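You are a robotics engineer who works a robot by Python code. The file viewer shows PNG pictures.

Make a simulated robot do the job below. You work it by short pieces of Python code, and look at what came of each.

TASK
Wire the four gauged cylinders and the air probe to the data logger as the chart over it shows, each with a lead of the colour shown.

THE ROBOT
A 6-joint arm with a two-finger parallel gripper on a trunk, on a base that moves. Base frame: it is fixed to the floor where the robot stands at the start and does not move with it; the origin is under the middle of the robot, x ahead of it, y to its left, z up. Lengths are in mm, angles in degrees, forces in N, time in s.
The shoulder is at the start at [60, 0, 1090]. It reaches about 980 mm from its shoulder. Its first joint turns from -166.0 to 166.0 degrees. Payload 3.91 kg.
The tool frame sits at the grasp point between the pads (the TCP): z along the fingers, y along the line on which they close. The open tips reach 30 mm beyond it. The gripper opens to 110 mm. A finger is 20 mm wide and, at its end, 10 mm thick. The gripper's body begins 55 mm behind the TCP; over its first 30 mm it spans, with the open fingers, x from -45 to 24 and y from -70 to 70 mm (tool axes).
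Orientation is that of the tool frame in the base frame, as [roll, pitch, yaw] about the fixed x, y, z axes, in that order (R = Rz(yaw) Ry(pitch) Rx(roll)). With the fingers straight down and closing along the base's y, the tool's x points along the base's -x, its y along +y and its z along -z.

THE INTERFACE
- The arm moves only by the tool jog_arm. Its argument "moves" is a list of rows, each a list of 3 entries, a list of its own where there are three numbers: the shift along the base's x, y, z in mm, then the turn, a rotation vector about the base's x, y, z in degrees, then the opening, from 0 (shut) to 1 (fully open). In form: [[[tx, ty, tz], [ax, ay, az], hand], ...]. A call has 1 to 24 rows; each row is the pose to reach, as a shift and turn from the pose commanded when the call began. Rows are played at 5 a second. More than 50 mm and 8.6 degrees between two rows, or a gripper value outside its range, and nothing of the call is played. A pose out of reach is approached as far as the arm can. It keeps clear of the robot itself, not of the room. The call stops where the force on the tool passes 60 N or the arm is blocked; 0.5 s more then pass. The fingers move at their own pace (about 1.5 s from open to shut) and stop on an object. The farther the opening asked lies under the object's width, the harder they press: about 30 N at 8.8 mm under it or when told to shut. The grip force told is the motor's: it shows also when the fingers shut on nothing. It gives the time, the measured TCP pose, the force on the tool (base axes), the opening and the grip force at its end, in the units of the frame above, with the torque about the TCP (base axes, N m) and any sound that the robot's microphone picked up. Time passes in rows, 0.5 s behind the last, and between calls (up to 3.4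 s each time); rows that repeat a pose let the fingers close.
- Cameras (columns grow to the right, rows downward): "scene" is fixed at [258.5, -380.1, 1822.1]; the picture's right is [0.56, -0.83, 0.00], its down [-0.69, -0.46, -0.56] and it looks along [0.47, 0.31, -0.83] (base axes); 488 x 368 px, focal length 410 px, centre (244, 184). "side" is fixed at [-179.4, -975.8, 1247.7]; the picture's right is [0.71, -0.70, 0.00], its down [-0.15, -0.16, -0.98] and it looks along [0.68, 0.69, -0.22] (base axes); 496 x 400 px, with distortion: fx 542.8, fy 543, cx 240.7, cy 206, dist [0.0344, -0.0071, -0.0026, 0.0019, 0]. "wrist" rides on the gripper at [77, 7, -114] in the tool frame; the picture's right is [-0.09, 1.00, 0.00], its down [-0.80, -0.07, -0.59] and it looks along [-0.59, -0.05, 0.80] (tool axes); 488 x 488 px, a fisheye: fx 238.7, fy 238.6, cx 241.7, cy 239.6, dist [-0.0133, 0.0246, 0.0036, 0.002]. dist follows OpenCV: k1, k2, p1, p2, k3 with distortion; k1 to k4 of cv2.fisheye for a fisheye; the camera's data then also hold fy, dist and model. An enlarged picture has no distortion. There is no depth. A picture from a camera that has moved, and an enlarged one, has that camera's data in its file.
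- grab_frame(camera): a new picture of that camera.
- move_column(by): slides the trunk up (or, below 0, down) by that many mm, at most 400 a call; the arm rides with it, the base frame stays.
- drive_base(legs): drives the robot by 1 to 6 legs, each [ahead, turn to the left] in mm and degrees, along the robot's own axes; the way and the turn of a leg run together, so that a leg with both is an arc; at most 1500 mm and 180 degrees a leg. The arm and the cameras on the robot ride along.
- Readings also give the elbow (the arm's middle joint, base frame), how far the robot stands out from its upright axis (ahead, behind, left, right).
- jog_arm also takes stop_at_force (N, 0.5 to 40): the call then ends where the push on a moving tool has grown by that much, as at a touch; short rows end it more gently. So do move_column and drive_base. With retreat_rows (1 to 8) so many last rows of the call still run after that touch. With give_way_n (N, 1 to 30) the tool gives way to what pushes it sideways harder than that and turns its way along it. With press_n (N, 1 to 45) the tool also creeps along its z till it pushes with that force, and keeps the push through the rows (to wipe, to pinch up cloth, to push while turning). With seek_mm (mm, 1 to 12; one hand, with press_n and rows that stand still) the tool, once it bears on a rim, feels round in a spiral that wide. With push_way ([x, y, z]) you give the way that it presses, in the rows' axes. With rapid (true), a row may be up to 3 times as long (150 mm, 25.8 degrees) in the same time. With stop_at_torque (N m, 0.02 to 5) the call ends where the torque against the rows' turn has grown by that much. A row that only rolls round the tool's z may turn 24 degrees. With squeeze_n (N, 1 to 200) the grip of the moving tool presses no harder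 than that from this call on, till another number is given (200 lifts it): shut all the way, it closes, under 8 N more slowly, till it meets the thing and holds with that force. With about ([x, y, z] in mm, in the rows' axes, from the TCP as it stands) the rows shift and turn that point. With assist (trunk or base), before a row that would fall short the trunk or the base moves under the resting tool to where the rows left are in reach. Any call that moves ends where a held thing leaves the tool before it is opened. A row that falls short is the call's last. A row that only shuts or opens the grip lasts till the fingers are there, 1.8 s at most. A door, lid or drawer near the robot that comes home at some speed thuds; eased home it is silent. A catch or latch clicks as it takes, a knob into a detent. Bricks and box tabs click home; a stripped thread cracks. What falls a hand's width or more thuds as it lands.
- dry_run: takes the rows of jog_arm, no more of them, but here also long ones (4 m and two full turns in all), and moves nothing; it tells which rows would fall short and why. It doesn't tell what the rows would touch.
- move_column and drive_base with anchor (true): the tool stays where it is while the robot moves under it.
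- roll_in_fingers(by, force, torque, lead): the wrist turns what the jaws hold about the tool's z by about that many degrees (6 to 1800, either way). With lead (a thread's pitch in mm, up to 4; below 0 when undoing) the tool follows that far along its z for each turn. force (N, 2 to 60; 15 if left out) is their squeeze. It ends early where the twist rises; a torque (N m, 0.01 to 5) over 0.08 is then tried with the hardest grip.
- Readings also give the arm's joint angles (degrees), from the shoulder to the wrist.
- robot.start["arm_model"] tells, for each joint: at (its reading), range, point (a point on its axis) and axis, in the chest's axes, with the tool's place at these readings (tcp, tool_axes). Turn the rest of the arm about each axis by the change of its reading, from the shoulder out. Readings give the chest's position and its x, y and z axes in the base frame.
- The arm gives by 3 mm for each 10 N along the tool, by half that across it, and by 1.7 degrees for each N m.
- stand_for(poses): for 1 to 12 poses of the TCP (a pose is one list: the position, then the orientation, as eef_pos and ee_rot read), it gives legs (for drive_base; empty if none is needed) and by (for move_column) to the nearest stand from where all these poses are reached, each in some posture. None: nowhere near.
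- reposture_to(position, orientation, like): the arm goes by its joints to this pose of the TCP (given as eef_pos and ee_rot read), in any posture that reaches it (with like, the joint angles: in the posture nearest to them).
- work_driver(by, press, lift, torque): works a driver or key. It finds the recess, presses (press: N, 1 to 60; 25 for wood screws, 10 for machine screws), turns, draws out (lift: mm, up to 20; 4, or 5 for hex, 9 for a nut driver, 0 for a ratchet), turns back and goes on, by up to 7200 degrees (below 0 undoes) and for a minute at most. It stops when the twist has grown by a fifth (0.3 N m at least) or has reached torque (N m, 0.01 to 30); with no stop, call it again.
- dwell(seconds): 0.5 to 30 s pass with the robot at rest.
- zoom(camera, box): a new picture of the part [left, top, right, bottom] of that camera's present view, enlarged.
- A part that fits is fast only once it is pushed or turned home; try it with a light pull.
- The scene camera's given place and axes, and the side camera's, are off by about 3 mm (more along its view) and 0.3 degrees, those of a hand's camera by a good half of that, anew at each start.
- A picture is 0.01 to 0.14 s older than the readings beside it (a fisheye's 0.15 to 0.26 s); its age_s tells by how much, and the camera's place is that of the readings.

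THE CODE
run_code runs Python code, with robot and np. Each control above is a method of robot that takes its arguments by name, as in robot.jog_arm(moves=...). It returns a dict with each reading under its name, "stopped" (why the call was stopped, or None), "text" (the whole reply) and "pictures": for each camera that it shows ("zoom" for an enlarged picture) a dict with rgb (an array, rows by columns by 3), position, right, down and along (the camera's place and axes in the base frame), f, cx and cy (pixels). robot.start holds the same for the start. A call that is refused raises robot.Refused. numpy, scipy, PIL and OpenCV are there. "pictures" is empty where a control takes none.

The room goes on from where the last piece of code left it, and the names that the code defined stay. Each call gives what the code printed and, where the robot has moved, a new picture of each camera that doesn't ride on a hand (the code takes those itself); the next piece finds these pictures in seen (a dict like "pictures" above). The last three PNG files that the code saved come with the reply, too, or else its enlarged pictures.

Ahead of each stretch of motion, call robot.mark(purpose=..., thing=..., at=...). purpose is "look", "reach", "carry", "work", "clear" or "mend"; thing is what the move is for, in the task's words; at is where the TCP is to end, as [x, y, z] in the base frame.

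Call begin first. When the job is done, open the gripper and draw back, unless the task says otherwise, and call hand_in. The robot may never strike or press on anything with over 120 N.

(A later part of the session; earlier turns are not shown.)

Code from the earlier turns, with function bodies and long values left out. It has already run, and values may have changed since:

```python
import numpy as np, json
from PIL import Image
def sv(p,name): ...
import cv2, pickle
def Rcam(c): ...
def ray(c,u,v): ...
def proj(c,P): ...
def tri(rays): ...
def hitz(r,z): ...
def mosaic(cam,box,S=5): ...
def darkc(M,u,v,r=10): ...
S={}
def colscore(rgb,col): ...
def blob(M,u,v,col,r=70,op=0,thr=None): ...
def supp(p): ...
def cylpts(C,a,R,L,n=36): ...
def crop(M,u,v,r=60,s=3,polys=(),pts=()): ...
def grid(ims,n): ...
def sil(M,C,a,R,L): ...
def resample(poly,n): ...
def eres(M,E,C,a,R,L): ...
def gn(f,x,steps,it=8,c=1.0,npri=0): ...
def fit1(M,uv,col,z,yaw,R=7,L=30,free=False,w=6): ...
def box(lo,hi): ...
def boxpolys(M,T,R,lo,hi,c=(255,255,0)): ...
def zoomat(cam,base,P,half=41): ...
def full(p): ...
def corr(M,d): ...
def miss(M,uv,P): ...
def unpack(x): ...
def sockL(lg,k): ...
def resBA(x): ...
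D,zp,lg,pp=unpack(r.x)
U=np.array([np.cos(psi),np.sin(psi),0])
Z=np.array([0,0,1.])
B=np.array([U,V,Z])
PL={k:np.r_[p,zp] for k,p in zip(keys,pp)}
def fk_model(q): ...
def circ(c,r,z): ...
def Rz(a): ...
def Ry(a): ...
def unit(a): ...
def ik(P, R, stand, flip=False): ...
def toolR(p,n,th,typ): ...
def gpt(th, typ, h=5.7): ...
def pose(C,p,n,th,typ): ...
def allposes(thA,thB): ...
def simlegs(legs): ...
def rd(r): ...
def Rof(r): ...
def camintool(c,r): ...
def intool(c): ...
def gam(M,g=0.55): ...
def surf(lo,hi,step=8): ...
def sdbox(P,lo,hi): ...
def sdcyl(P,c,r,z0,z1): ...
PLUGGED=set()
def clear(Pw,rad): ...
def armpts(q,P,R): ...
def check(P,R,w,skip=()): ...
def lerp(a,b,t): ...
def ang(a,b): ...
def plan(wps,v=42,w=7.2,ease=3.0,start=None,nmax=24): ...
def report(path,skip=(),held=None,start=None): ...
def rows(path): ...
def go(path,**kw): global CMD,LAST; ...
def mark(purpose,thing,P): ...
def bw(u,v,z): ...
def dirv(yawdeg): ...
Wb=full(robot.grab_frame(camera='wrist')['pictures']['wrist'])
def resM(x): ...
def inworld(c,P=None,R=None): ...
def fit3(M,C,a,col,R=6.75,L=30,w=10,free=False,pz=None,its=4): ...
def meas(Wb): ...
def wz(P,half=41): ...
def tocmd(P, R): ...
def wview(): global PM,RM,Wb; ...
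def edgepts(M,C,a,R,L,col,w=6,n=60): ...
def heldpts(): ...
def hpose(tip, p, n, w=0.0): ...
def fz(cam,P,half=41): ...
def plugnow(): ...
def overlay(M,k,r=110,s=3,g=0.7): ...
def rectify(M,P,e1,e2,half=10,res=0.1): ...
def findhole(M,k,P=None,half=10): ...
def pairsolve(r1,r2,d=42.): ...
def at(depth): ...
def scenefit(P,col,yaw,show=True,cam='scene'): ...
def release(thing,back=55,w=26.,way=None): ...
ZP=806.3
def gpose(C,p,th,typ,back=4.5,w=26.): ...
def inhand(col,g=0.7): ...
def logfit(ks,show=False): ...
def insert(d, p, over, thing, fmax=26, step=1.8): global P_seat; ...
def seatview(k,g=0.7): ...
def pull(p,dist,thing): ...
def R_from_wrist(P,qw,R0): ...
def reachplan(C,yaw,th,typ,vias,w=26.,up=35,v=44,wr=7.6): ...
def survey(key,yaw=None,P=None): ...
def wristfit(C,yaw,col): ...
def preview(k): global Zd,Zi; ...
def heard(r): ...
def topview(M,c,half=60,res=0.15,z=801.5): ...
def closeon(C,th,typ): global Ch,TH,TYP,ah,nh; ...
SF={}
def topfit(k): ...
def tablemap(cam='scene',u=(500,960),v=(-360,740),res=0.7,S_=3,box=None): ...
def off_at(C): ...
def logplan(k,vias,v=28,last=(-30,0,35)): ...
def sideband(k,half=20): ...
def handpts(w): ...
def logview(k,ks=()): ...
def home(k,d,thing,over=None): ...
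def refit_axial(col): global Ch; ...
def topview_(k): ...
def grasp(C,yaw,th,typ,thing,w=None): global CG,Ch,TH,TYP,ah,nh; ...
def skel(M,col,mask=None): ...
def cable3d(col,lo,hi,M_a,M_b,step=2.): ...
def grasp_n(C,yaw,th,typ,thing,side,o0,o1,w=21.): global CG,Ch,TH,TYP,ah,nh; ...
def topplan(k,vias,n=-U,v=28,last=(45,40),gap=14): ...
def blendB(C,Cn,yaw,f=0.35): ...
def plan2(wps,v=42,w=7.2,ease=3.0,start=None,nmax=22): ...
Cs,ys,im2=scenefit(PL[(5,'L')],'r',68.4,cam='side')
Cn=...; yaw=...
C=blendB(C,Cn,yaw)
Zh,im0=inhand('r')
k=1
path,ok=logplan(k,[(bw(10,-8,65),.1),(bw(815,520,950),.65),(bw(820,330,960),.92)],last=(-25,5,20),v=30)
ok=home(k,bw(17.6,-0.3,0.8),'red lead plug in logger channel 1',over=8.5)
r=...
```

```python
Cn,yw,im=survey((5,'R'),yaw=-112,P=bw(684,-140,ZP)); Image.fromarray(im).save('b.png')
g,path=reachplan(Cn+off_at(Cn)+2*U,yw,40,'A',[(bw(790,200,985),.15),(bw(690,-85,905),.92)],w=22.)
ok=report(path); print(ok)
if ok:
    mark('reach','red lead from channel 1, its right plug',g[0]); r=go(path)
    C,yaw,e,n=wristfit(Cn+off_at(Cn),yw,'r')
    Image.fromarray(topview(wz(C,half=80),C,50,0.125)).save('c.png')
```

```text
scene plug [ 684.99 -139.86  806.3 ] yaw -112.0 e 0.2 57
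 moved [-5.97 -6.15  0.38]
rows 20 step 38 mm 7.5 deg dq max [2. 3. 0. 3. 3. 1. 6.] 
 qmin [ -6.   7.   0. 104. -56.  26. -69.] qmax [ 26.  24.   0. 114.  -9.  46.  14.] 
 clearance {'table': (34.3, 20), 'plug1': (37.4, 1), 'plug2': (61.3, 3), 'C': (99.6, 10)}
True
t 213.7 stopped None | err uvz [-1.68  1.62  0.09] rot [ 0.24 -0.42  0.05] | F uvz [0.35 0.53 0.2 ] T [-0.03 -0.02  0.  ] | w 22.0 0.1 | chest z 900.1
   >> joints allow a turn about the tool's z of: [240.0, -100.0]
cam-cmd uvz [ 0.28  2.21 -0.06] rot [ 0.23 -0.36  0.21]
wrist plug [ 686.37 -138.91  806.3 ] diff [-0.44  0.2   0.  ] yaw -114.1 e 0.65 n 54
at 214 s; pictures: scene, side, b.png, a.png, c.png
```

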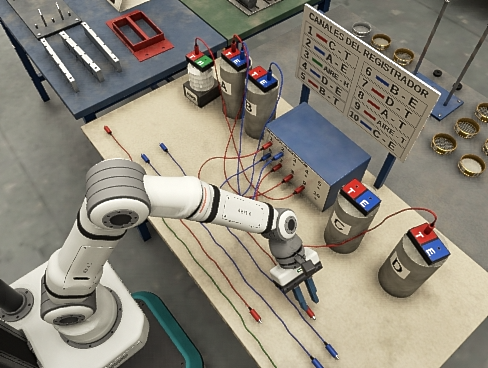

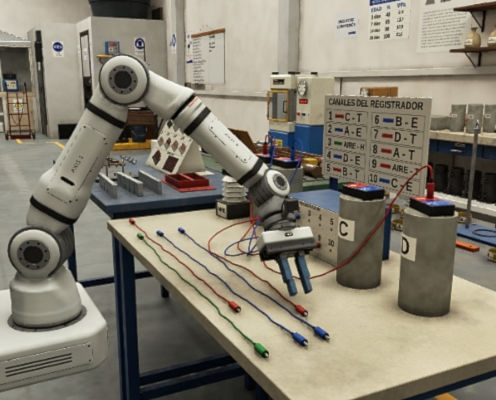

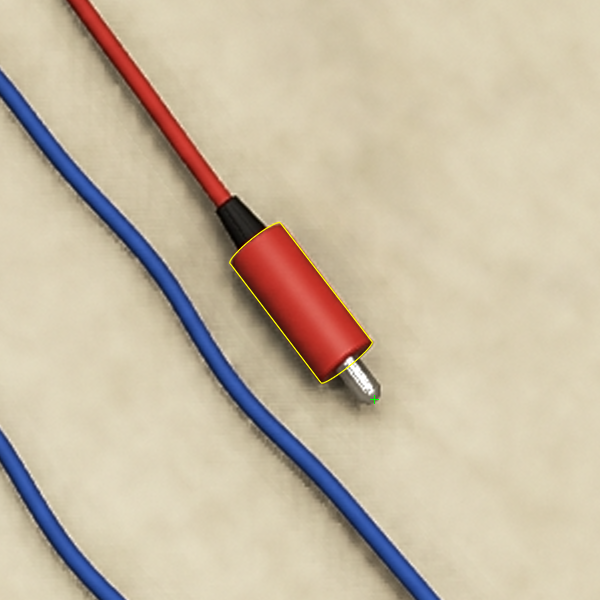

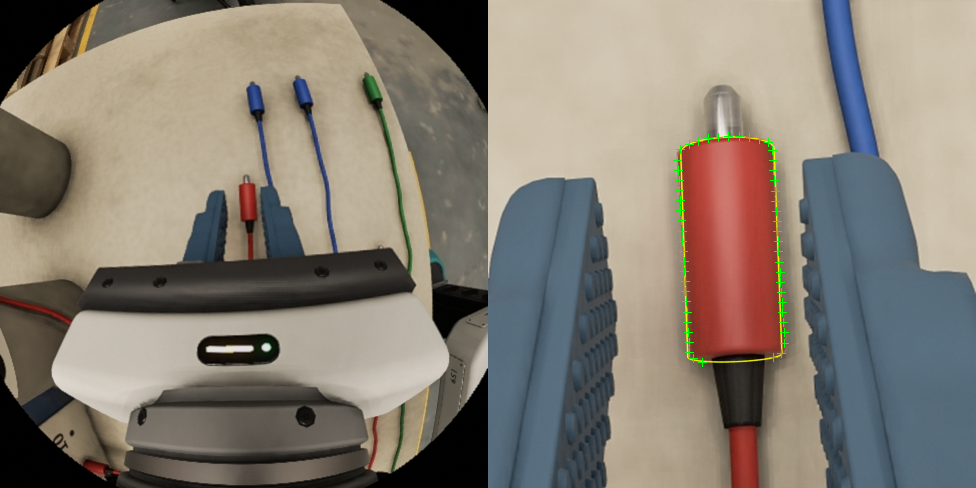

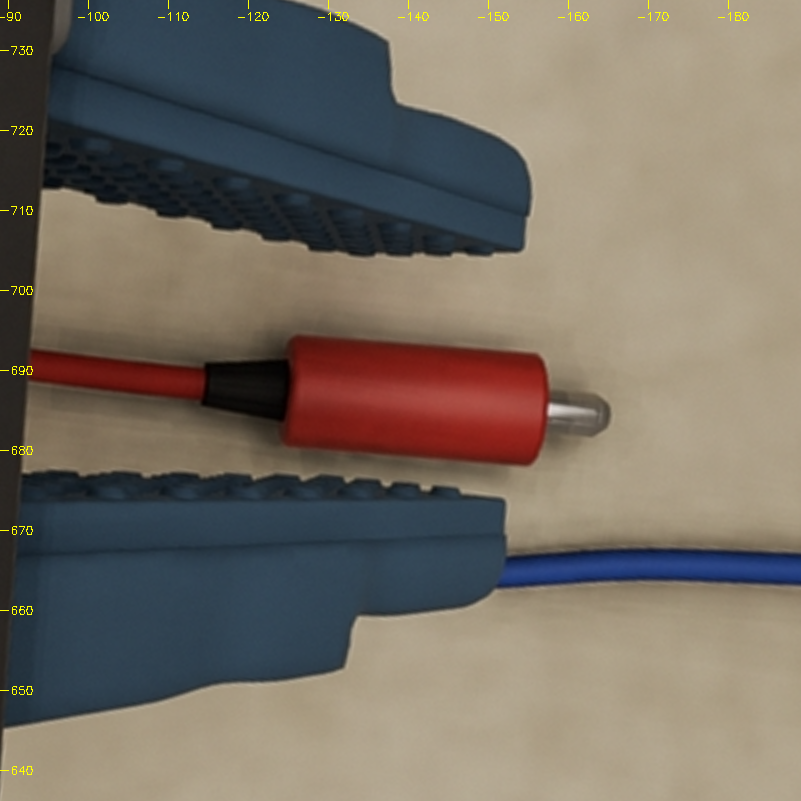

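```python
HG=7.2
r=grasp_n(C,-112.5,40,'A','red lead from channel 1, its right plug',U,2.0,4.8)
Image.fromarray(refit_axial('r')).save('c.png')
k='C-T'
for kk in('C-T','C-E'): S[kk]=SF[kk]+bw(0.5,1.8,0)
path,ok=topplan(k,[(bw(0,0,110),.08),(bw(730,-70,1070),.65)],last=(55,30),v=30,gap=13)
if ok and 11.5<r['width']<14:
    mark('carry','red lead plug to cylinder C, socket T',hpose(S[k]-9*Z,-Z,-U)[0])
    r=go(path); d=topview_(k)
```

```text
t 216.5 stopped None | err uvz [0.16 0.13 0.79] rot [ 0.14 -0.33  0.08] | F uvz [-0.15  0.79  1.4 ] T [-0.04  0.03 -0.01] | w 12.6 30.1 | chest z 900.1
   >> mean force: [-0.4, 0.03, 1.14]
   >> joints allow a turn about the tool's z of: [230.0, -100.0]
cam-cmd uvz [0.27 0.56 0.66] rot [ 0.16 -0.37  0.1 ]
axial refit -0.10 from 23 points
rows 23 step 30 mm 7.7 deg dq max [1. 3. 0. 3. 7. 1. 1.] 
 qmin [ 26.   6.   0.  86. -60.  34. -64.] qmax [ 33.  28.   0. 110.  38.  44. -51.] 
 clearance {'held/C': (13.1, 22), 'C': (27.4, 22)}
t 221.3 stopped None | err uvz [-0.16 -0.62  1.11] rot [-0.12  0.05  0.19] | F uvz [ 0.25 -0.13 -0.2 ] T [ 0.02 -0.    0.  ] | w 12.6 30.2 | chest z 900.1
   >> joints allow a turn about the tool's z of: [220.0, -120.0]
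cam-cmd uvz [0.33 0.01 0.31] rot [-0.16 -0.01  0.2 ]
plane hit - tip [ -0.68   0.27 -13.  ] 0.91
pair - tip [ -0.17   0.26 -13.22] 0.97 hole vs fixed [ 0.33  2.06 -0.22]
side lateral axis [ 0.78 -0.63  0.  ]
at 221 s; pictures: scene, side, c.png, a.png, b.png
```

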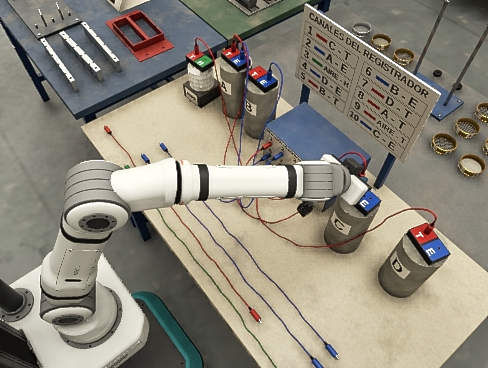

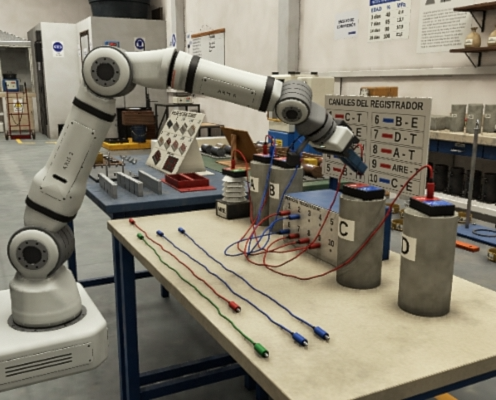

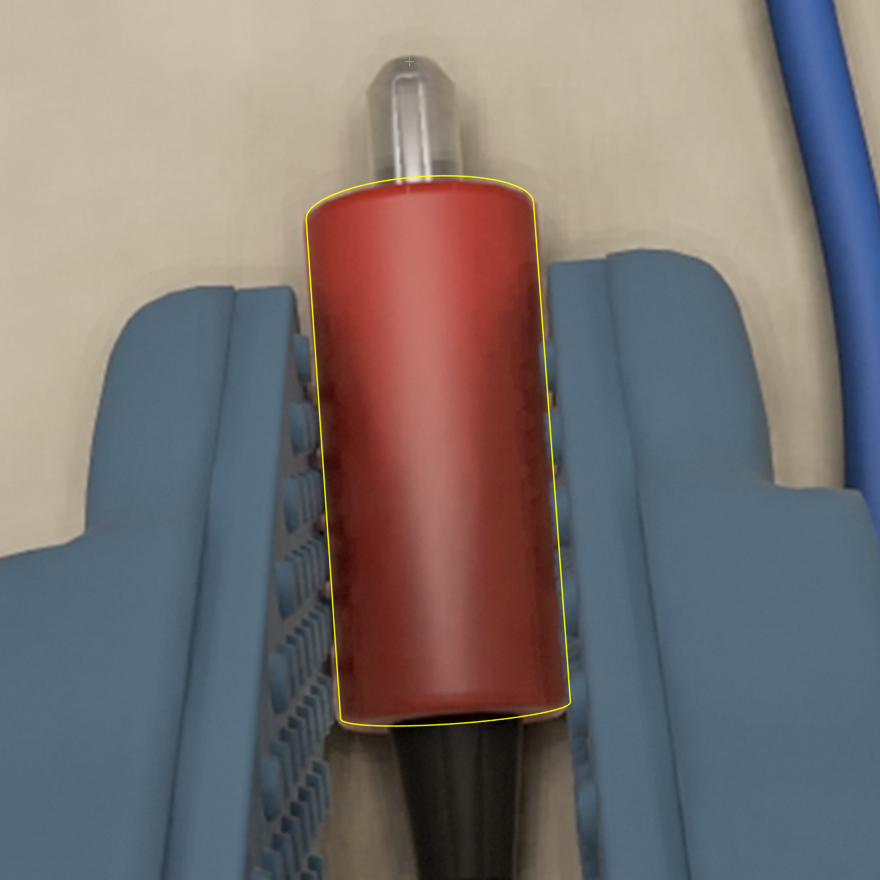

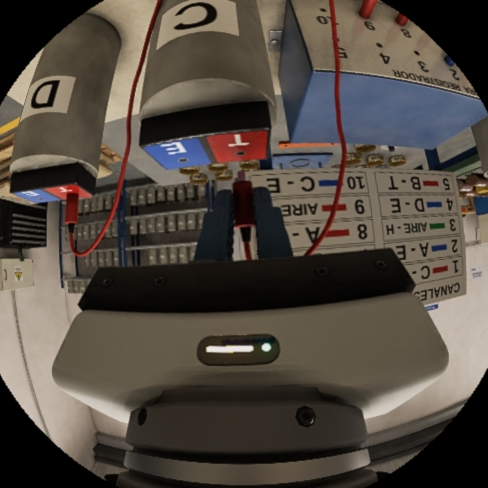

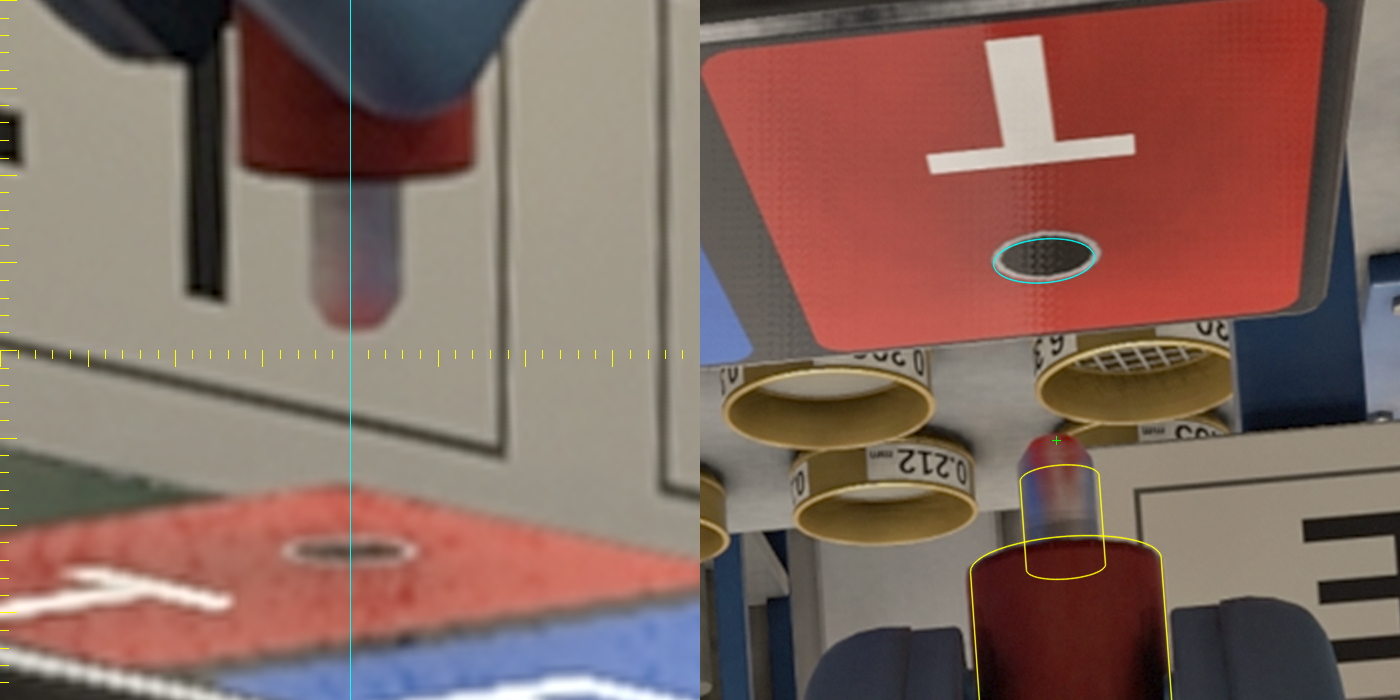

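```python
ok=home(k,bw(-0.1,0.3,-12.8),'red lead plug in cylinder C, socket T')
if ok:
    PLUGGED.add(k); r=release('plug in cylinder C, socket T')
    wview(); sv(Wb,'b.png'); sv(fz('side',bw(850,130,900),half=90),'c.png')
```

```text
t 224.8 stopped None | err uvz [-0.81  0.41 10.71] rot [-0.37 -1.55 -0.12] | F uvz [ 2.82  1.02 19.2 ] T [ 0.01 -0.47  0.02] | w 12.6 30.1 | chest z 902.4
   >> mean force: [3.22, -0.78, 19.43]
   >> joints allow a turn about the tool's z of: [230.0, -110.0]
   >> heard: snap
depth by reading 9.8
t 225.9 stopped None | err uvz [ 0.68  0.69 -1.84] rot [0.14 0.05 0.2 ] | F uvz [ 0.78  2.46 -4.5 ] T [0.06 0.08 0.04] | w 12.6 30.1 | chest z 900.9
   >> mean force: [1.07, 1.57, -3.79]
   >> joints allow a turn about the tool's z of: [220.0, -110.0]
pull 3.8 N depth by reading 8.7
cam-cmd uvz [-0.57  1.07 -2.35] rot [-0.01  0.11  0.19]
HOME
t 227.9 stopped None | err uvz [-0.87 -0.03  2.12] rot [-0.12 -0.25  0.29] | F uvz [ 0.79 -0.16 -0.6 ] T [ 0.01 -0.01 -0.01] | w 25.8 0.1 | chest z 901.0
   >> joints allow a turn about the tool's z of: [220.0, -120.0]
cam-cmd uvz [-0.91 -0.77  1.44] rot [-0.27 -0.1   0.16]
at 228 s; pictures: scene, side, a.png, b.png, c.png
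```

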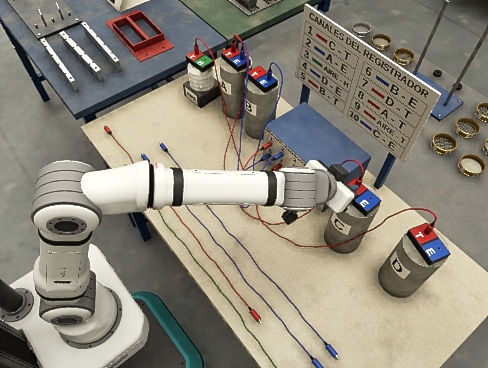

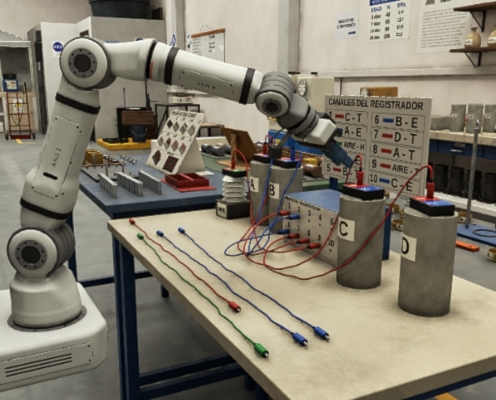

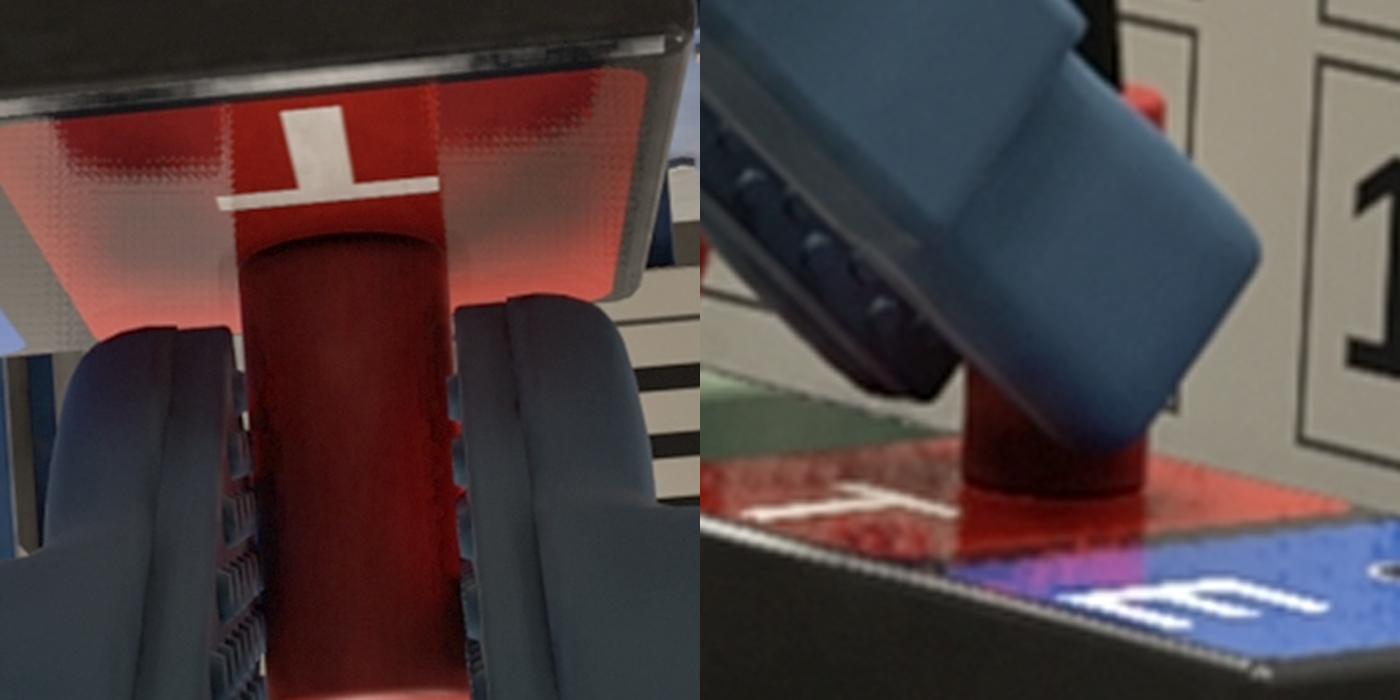

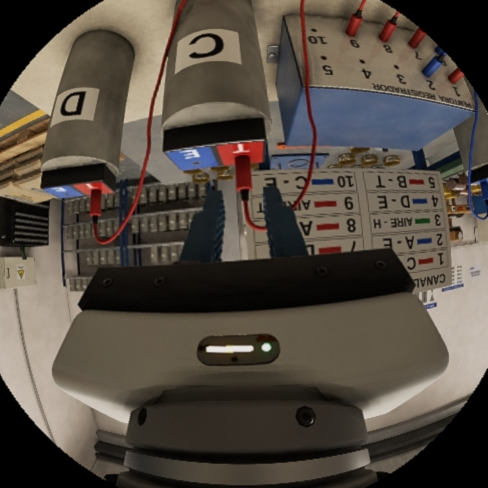

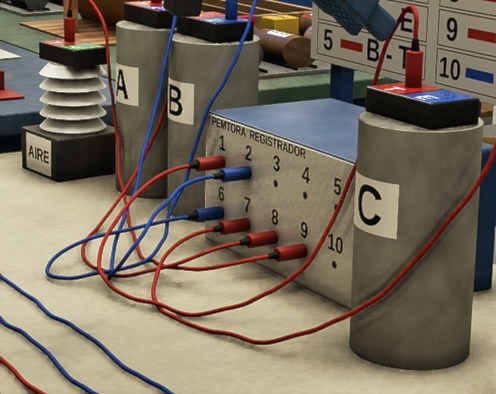

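```python
Zs_=fz('side',bw(850,60,920),half=80)
# side-view points along the C-T lead, traced from its colour
m=colscore(cv2.GaussianBlur(Zs_['rgb'],(0,0),0.8),'r')>0.3
Ww=wz(bw(850,50,900),half=130)
Image.fromarray(np.hstack([cv2.resize(Zs_['rgb'],(992,800)),cv2.resize(Ww['rgb'],(800,800))])).save('a.png')
P=cable3d('r',(760,0,803),(900,150,1060),Zs_,Ww)
for z0 in range(800,1060,15):
    q=P[(P[:,2]>=z0)&(P[:,2]<z0+15)]
    if len(q): print(z0,len(q),np.percentile(q[:,0],[10,50,90]),np.percentile(q[:,1],[10,50,90]))
```

```text
815 72 [836. 892. 898.] [ 68. 140. 144.]
830 391 [860. 890. 898.] [124. 132. 138.]
845 212 [840.2 870.  878. ] [ 56.  122.  129.8]
860 221 [822. 848. 872.] [ 52.  56. 120.]
875 141 [808. 822. 884.] [ 50.  56. 114.]
890 26 [891. 894. 898.] [54. 55. 56.]
905 3 [898. 898. 898.] [54. 54. 54.]
920 92 [806. 824. 830.] [142. 146. 148.]
935 72 [784. 795. 806.] [ 76.2 106.  110. ]
950 4 [778.6 780.  782.8] [72. 73. 74.]
1040 18 [877.4 884.  892.6] [28. 30. 32.]
at 228 s; pictures: a.png
```

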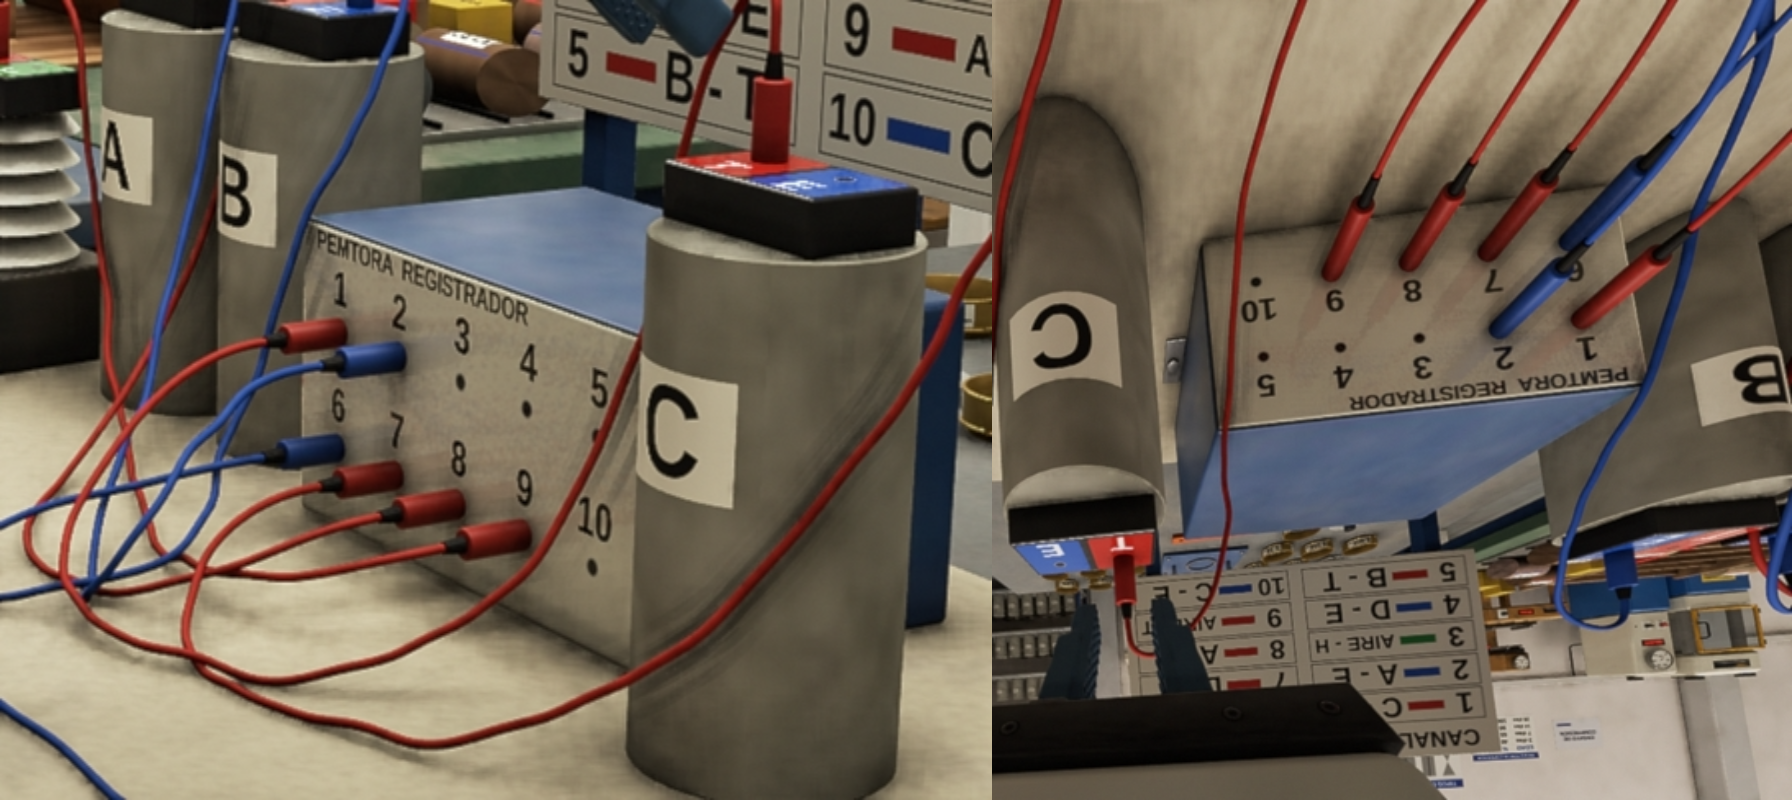

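```python
Cn,yw,im=survey((6,'R')); Image.fromarray(im).save('b.png')
g,path=reachplan(Cn+off_at(Cn),yw,40,'A',[(bw(740,-50,1075),.2),(bw(665,-200,920),.92)],v=36)
ok=report(path); print(ok)
if ok:
    mark('reach','blue lead for C-E, its right plug',g[0]); r=go(path)
    C,yaw,e,n=wristfit(Cn+off_at(Cn),yw,'b')
```

```text
scene plug [ 663.49 -239.22  806.3 ] yaw -108.9 e 0.09 56
 moved [ 0.97 -0.18  0.38]
rows 21 step 31 mm 7.5 deg dq max [1. 3. 0. 3. 6. 0. 2.] 
 qmin [ 31.   6.   0.  91. -58.  36. -80.] qmax [ 37.  27.   0. 105.  40.  38. -54.] 
 clearance {'table': (34.5, 21), 'plugC-T': (38.1, 1), 'C': (40.9, 2)}
True
t 232.4 stopped None | err uvz [0.41 0.5  0.19] rot [-0.23 -0.23 -0.18] | F uvz [-0.66  0.73  0.1 ] T [-0.    0.01  0.  ] | w 25.8 0.0 | chest z 901.0
   >> joints allow a turn about the tool's z of: [250.0, -90.0]
cam-cmd uvz [ 0.36 -0.23 -0.09] rot [-0.07 -0.28 -0.01]
wrist plug [ 664.81 -238.35  806.3 ] diff [-1.06  0.23  0.  ] yaw -110.1 e 0.33 n 54
at 232 s; pictures: scene, side, b.png, a.png
```

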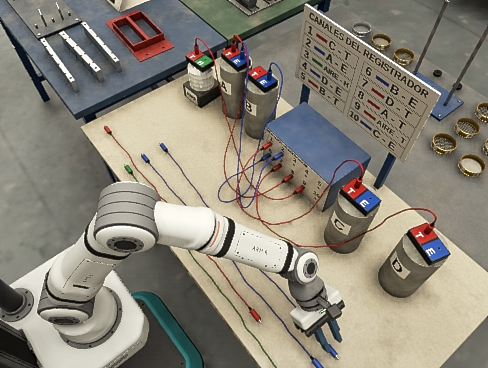

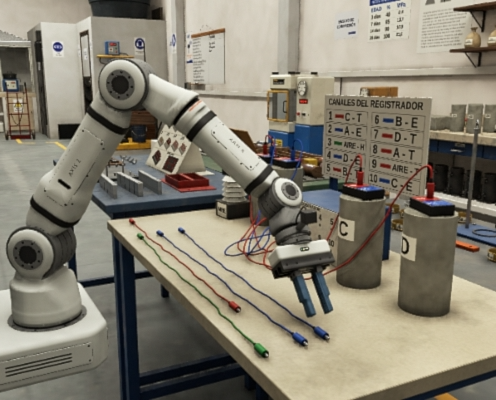

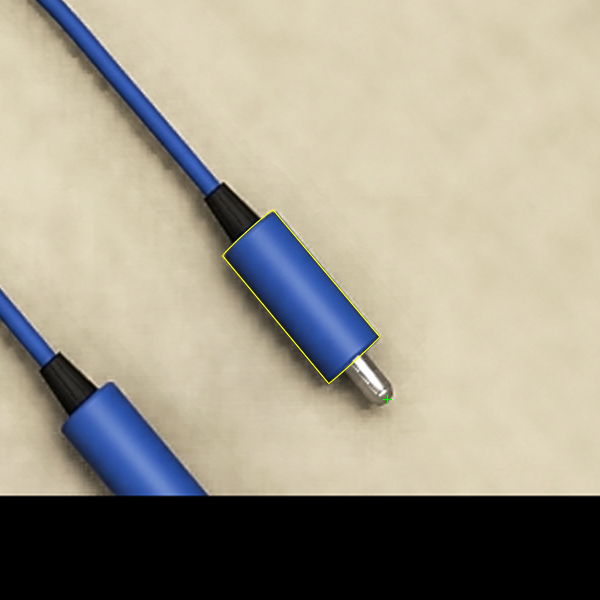

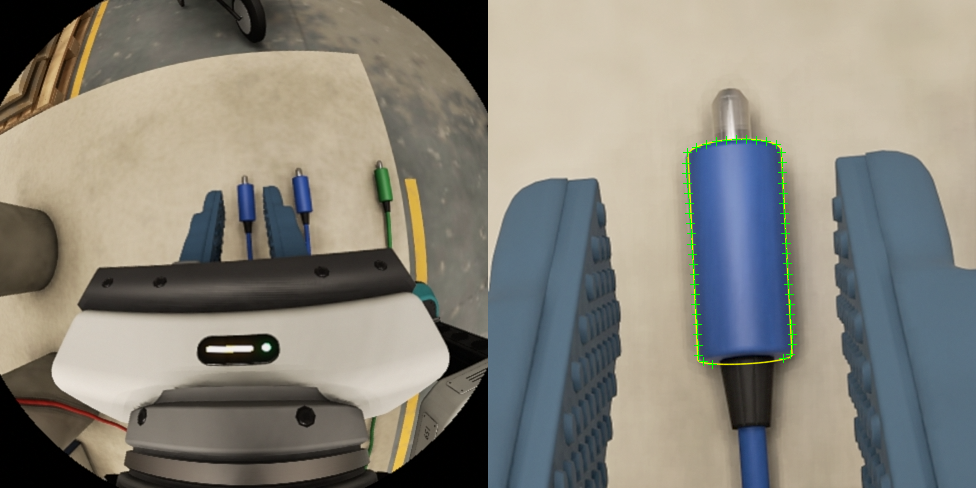

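```python
r=grasp(C,-109.3,40,'A','blue lead for C-E, its right plug')
Image.fromarray(refit_axial('b')).save('c.png')
k='C-E'; S[k]=SF[k]+bw(0.3,2.0,0)
path,ok=topplan(k,[(bw(0,25,100),.08),(bw(730,-100,1065),.65)],last=(55,25),v=30,gap=13)
if ok and 11.5<r['width']<14:
    mark('carry','blue lead plug to cylinder C, socket E',hpose(S[k]-9*Z,-Z,-U)[0])
    r=go(path); d=topview_(k)
```

```text
t 234.2 stopped None | err uvz [-0.87 -0.69  0.19] rot [0.28 0.14 0.2 ] | F uvz [-0.16 -0.47  0.3 ] T [-0.01 -0.01  0.  ] | w 12.6 30.2 | chest z 901.0
   >> mean force: [0.22, -0.1, 0.84]
   >> joints allow a turn about the tool's z of: [240.0, -90.0]
cam-cmd uvz [-0.68  0.65  0.98] rot [0.24 0.13 0.3 ]
axial refit -0.60 from 23 points
rows 24 step 29 mm 7.5 deg dq max [1. 3. 0. 3. 7. 1. 1.] 
 qmin [ 32.   9.   0.  81. -63.  36. -74.] qmax [ 38.  30.   0. 107.  41.  39. -54.] 
 clearance {'held/C': (13.1, 23), 'plugC-T': (24.8, 21), 'C': (42.4, 19), 'held/D': (179.7, 7)}
t 239.1 stopped None | err uvz [-0.4   0.5   0.61] rot [ 0.14 -0.05  0.1 ] | F uvz [-0.54 -0.28 -1.4 ] T [-0.02  0.03  0.  ] | w 12.5 30.0 | chest z 901.0
   >> joints allow a turn about the tool's z of: [220.0, -110.0]
cam-cmd uvz [1.03 1.18 0.91] rot [-0.11 -0.02 -0.04]
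plane hit - tip [ -0.3   -0.05 -13.  ] 0.93
side lateral axis [ 0.76 -0.65  0.  ]
at 239 s; pictures: scene, side, c.png, a.png, b.png
```

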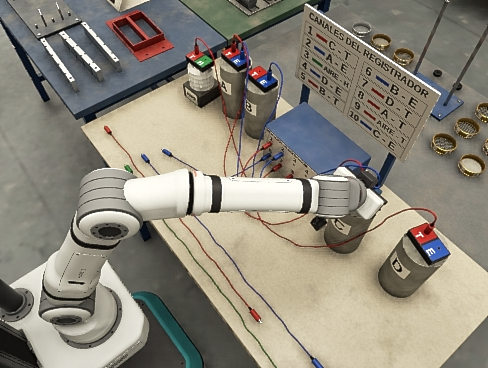

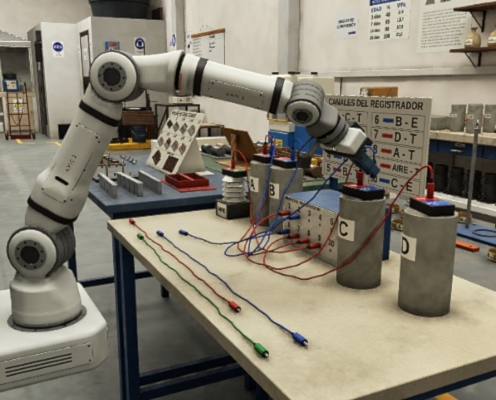

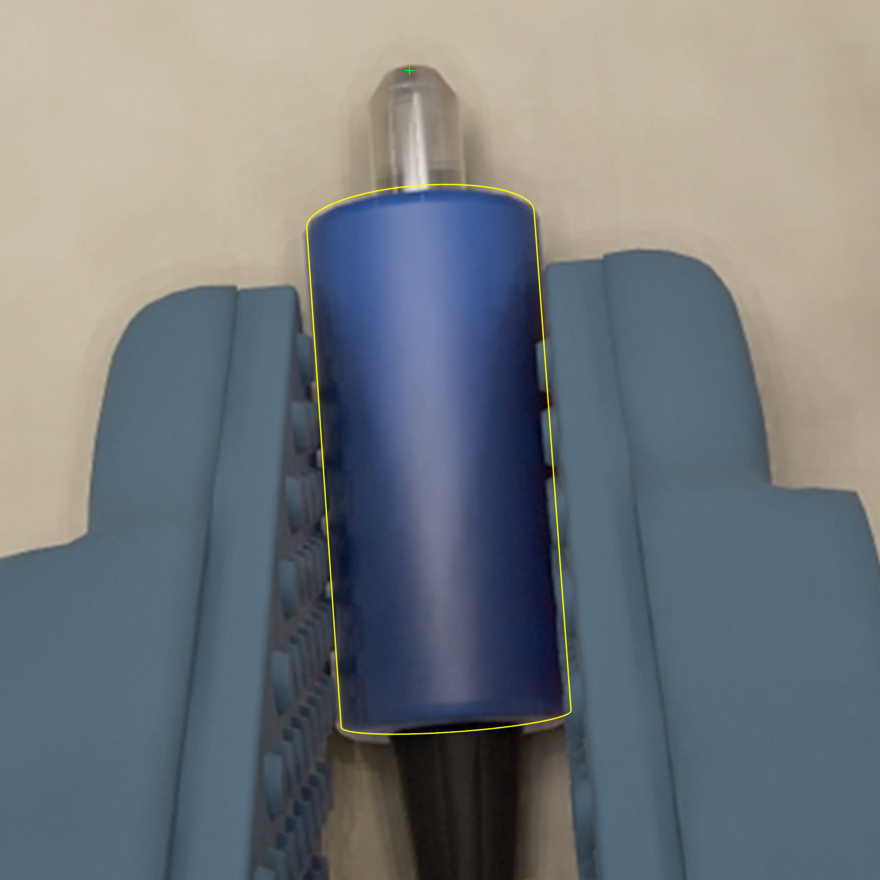

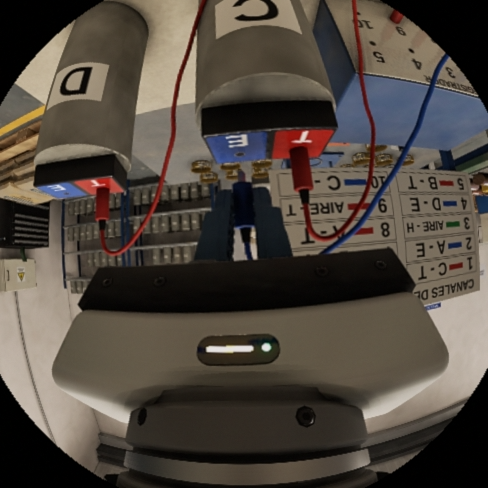

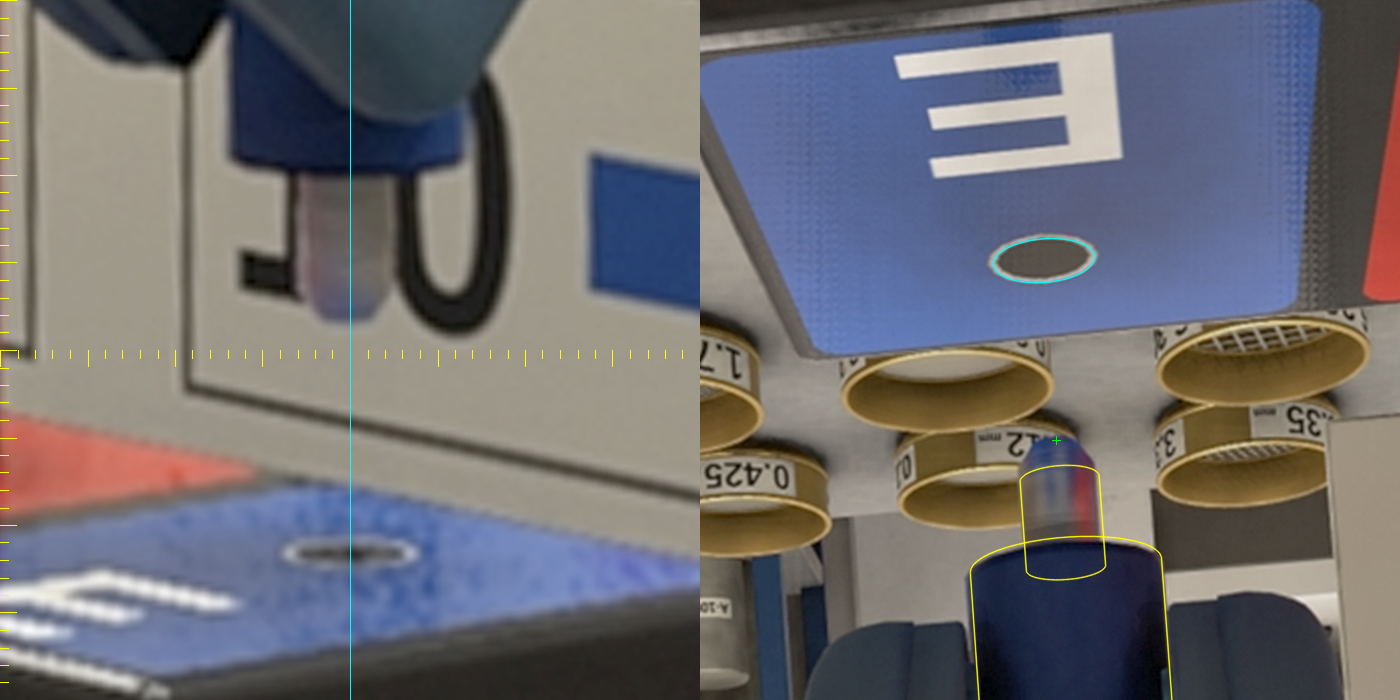

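```python
ok=home(k,bw(0.3,0.0,-13.2),'blue lead plug in cylinder C, socket E')
if ok:
    PLUGGED.add(k); r=release('plug in cylinder C, socket E')
    wview(); sv(Wb,'b.png'); im,MM=tablemap(); Image.fromarray(im).save('c.png')
```

```text
t 242.7 stopped None | err uvz [ 0.06  0.44 11.51] rot [ 0.01 -1.45 -0.06] | F uvz [ 4.56  1.17 18.7 ] T [ 0.06 -0.45  0.03] | w 12.5 30.2 | chest z 901.7
   >> mean force: [4.47, 0.11, 19.1]
   >> joints allow a turn about the tool's z of: [230.0, -110.0]
   >> heard: snap
depth by reading 9.0
t 243.8 stopped None | err uvz [-0.6   0.22 -1.22] rot [0.27 0.15 0.05] | F uvz [-0.01  2.31 -4.2 ] T [0.08 0.05 0.02] | w 12.5 29.7 | chest z 900.9
   >> mean force: [0.62, 1.49, -3.69]
   >> joints allow a turn about the tool's z of: [230.0, -110.0]
pull 3.7 N depth by reading 8.2
cam-cmd uvz [ 0.88  0.34 -2.77] rot [0.13 0.16 0.09]
HOME
t 246.0 stopped None | err uvz [-0.25  0.12  1.63] rot [-0.12 -0.15 -0.01] | F uvz [-0.41  0.29 -0.3 ] T [ 0.02 -0.08  0.  ] | w 26.4 0.0 | chest z 901.0
   >> joints allow a turn about the tool's z of: [230.0, -110.0]
cam-cmd uvz [-0.4  -0.36  1.61] rot [-0.11 -0.09 -0.  ]
at 246 s; pictures: scene, side, a.png, b.png, c.png
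```

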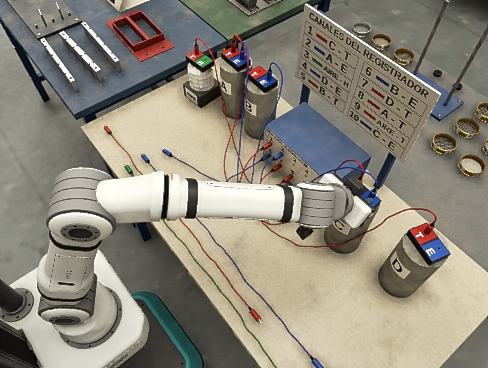

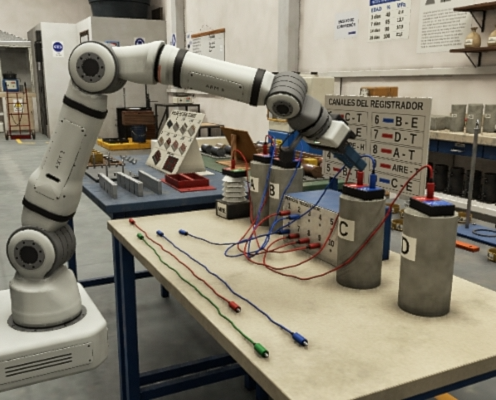

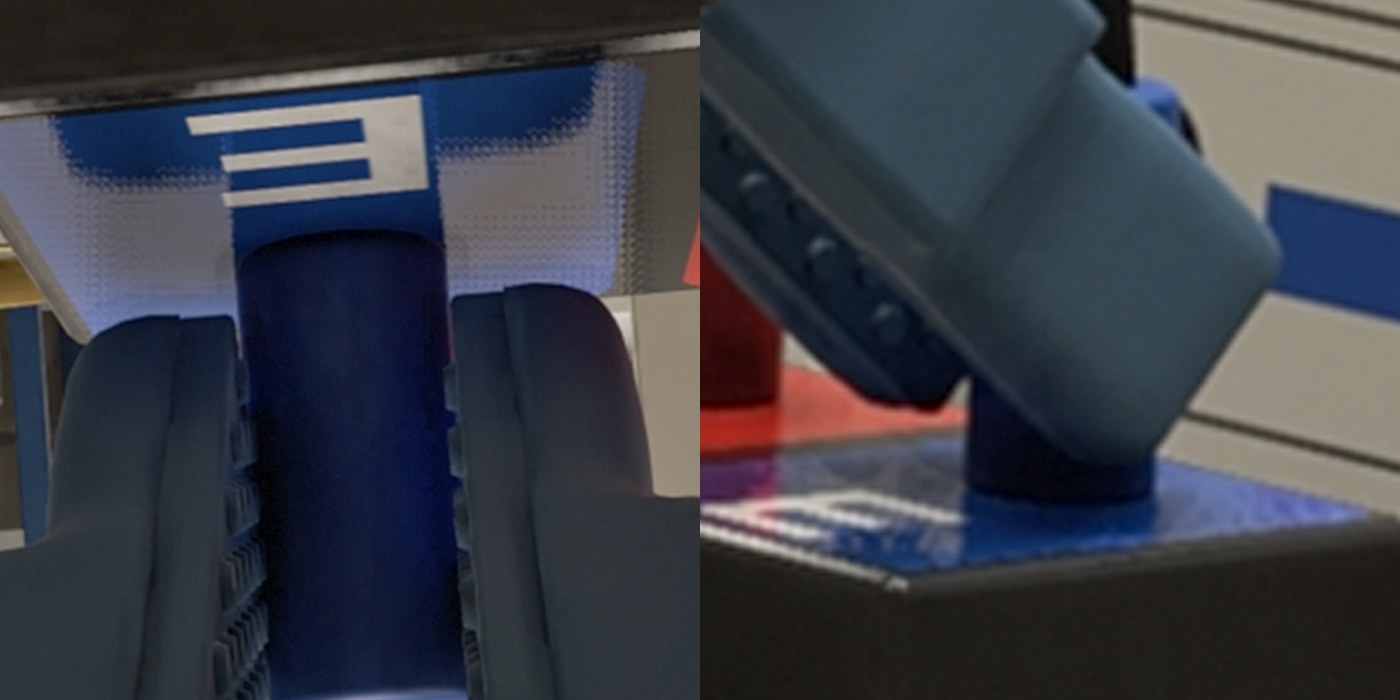

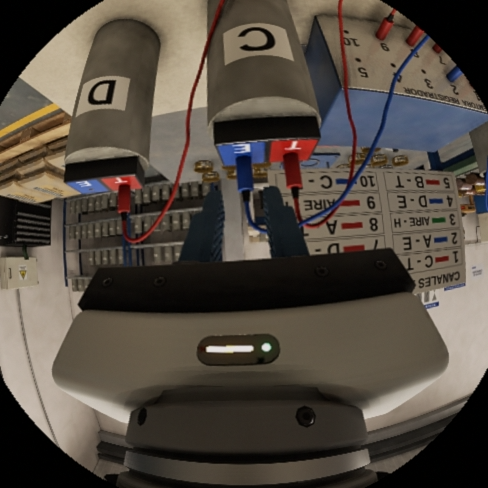

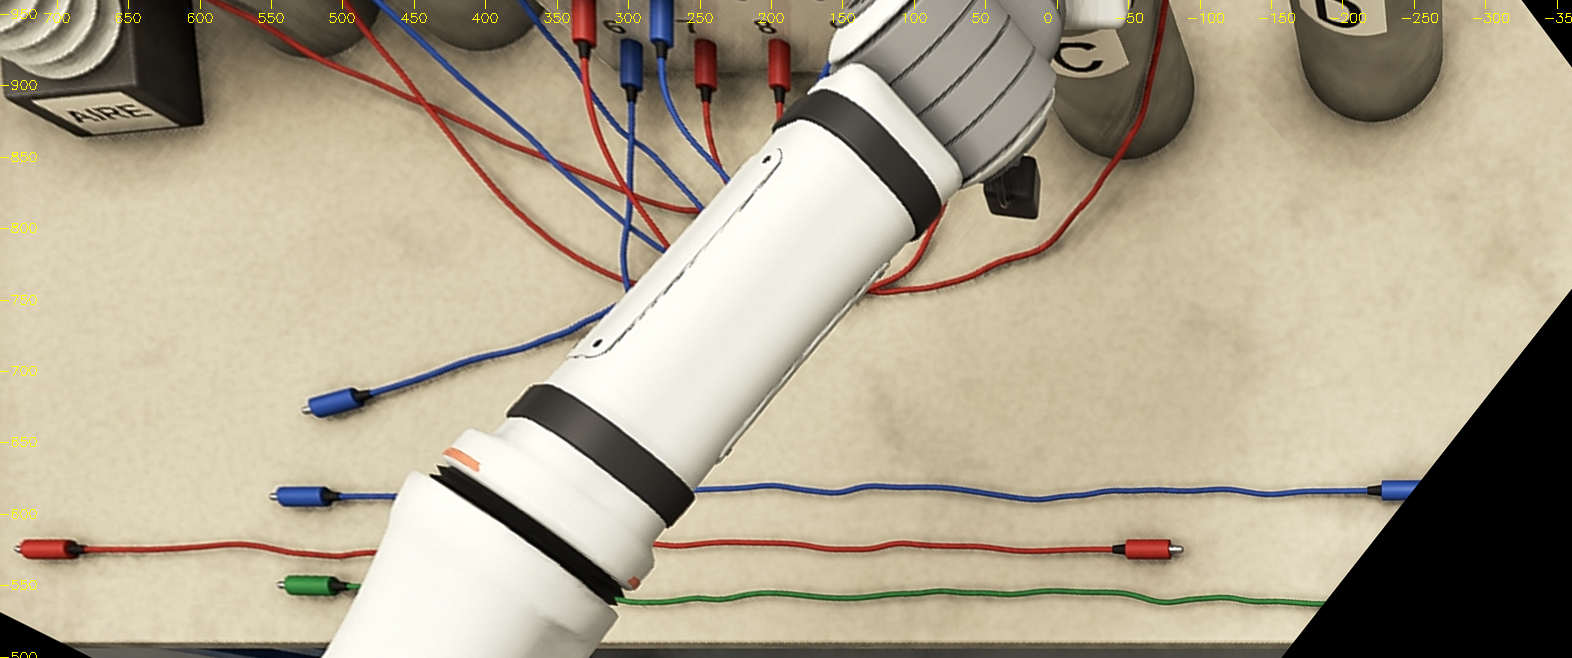

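```python
Ms=corr(mosaic('side',[200,180,360,285],6),D['side']); sv(Ms,'a.png')
```

```text
at 246 s; pictures: a.png
```

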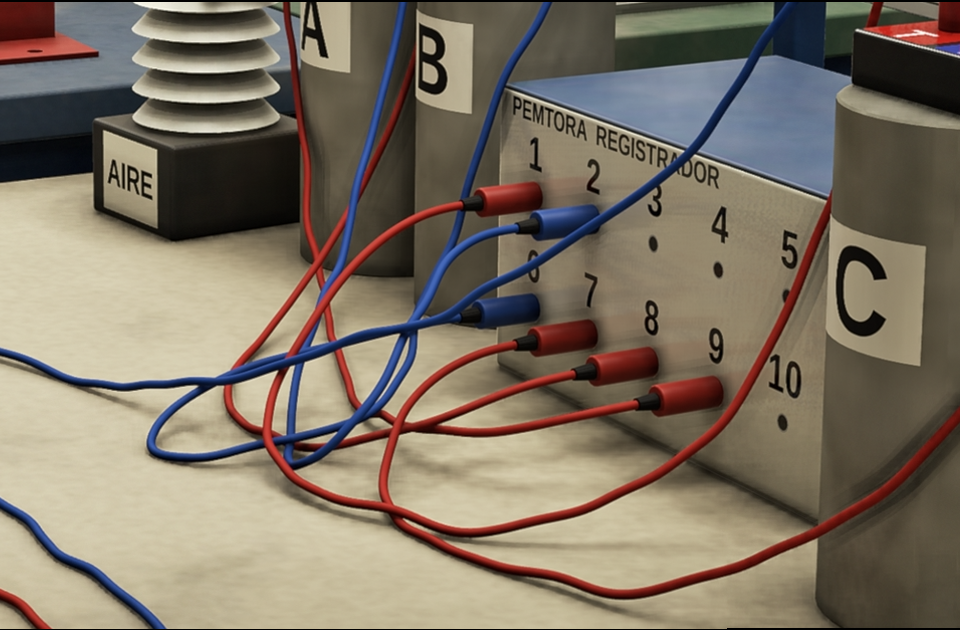

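```python
Cn,yw,im=survey((6,'L'),yaw=86,P=bw(676,502,ZP)); Image.fromarray(im).save('b.png')
g,path=reachplan(Cn+off_at(Cn),yw,35,'B',[(bw(730,-20,1090),.12),(bw(680,440,920),.94)],v=45,wr=8)
ok=report(path); print(ok)
if ok:
    mark('reach','blue lead from C-E, its left plug',g[0]); r=go(path)
    C,yaw,e,n=wristfit(Cn+off_at(Cn),yw,'b')
```

```text
scene plug [677.46 501.81 806.3 ] yaw 86.4 e 0.12 55
 moved [ -2.07 -25.32   0.38]
rows 20 step 45 mm 8.0 deg dq max [4. 5. 0. 7. 0. 1. 4.] 
 qmin [ -16.   -3.    0.   87.   42.   39. -116.] qmax [ 36.  23.   0. 120.  45.  54. -57.] 
 clearance {'table': (34.5, 20), 'plugC-E': (38.2, 1), 'C': (41.8, 1), 'plug2': (155.6, 10)}
True
t 250.1 stopped None | err uvz [-0.05 -0.08  0.39] rot [ 0.27 -0.17  0.  ] | F uvz [ 0.18 -0.89  0.6 ] T [ 0.01 -0.01  0.  ] | w 26.4 0.0 | chest z 901.0
   >> joints allow a turn about the tool's z of: [280.0, -50.0]
cam-cmd uvz [-1.02  0.57  0.19] rot [ 0.25 -0.3   0.13]
wrist plug [679.71 503.   806.3 ] diff [ 1.7  -0.87  0.  ] yaw 87.2 e 0.40 n 51
at 250 s; pictures: scene, side, b.png, a.png
```

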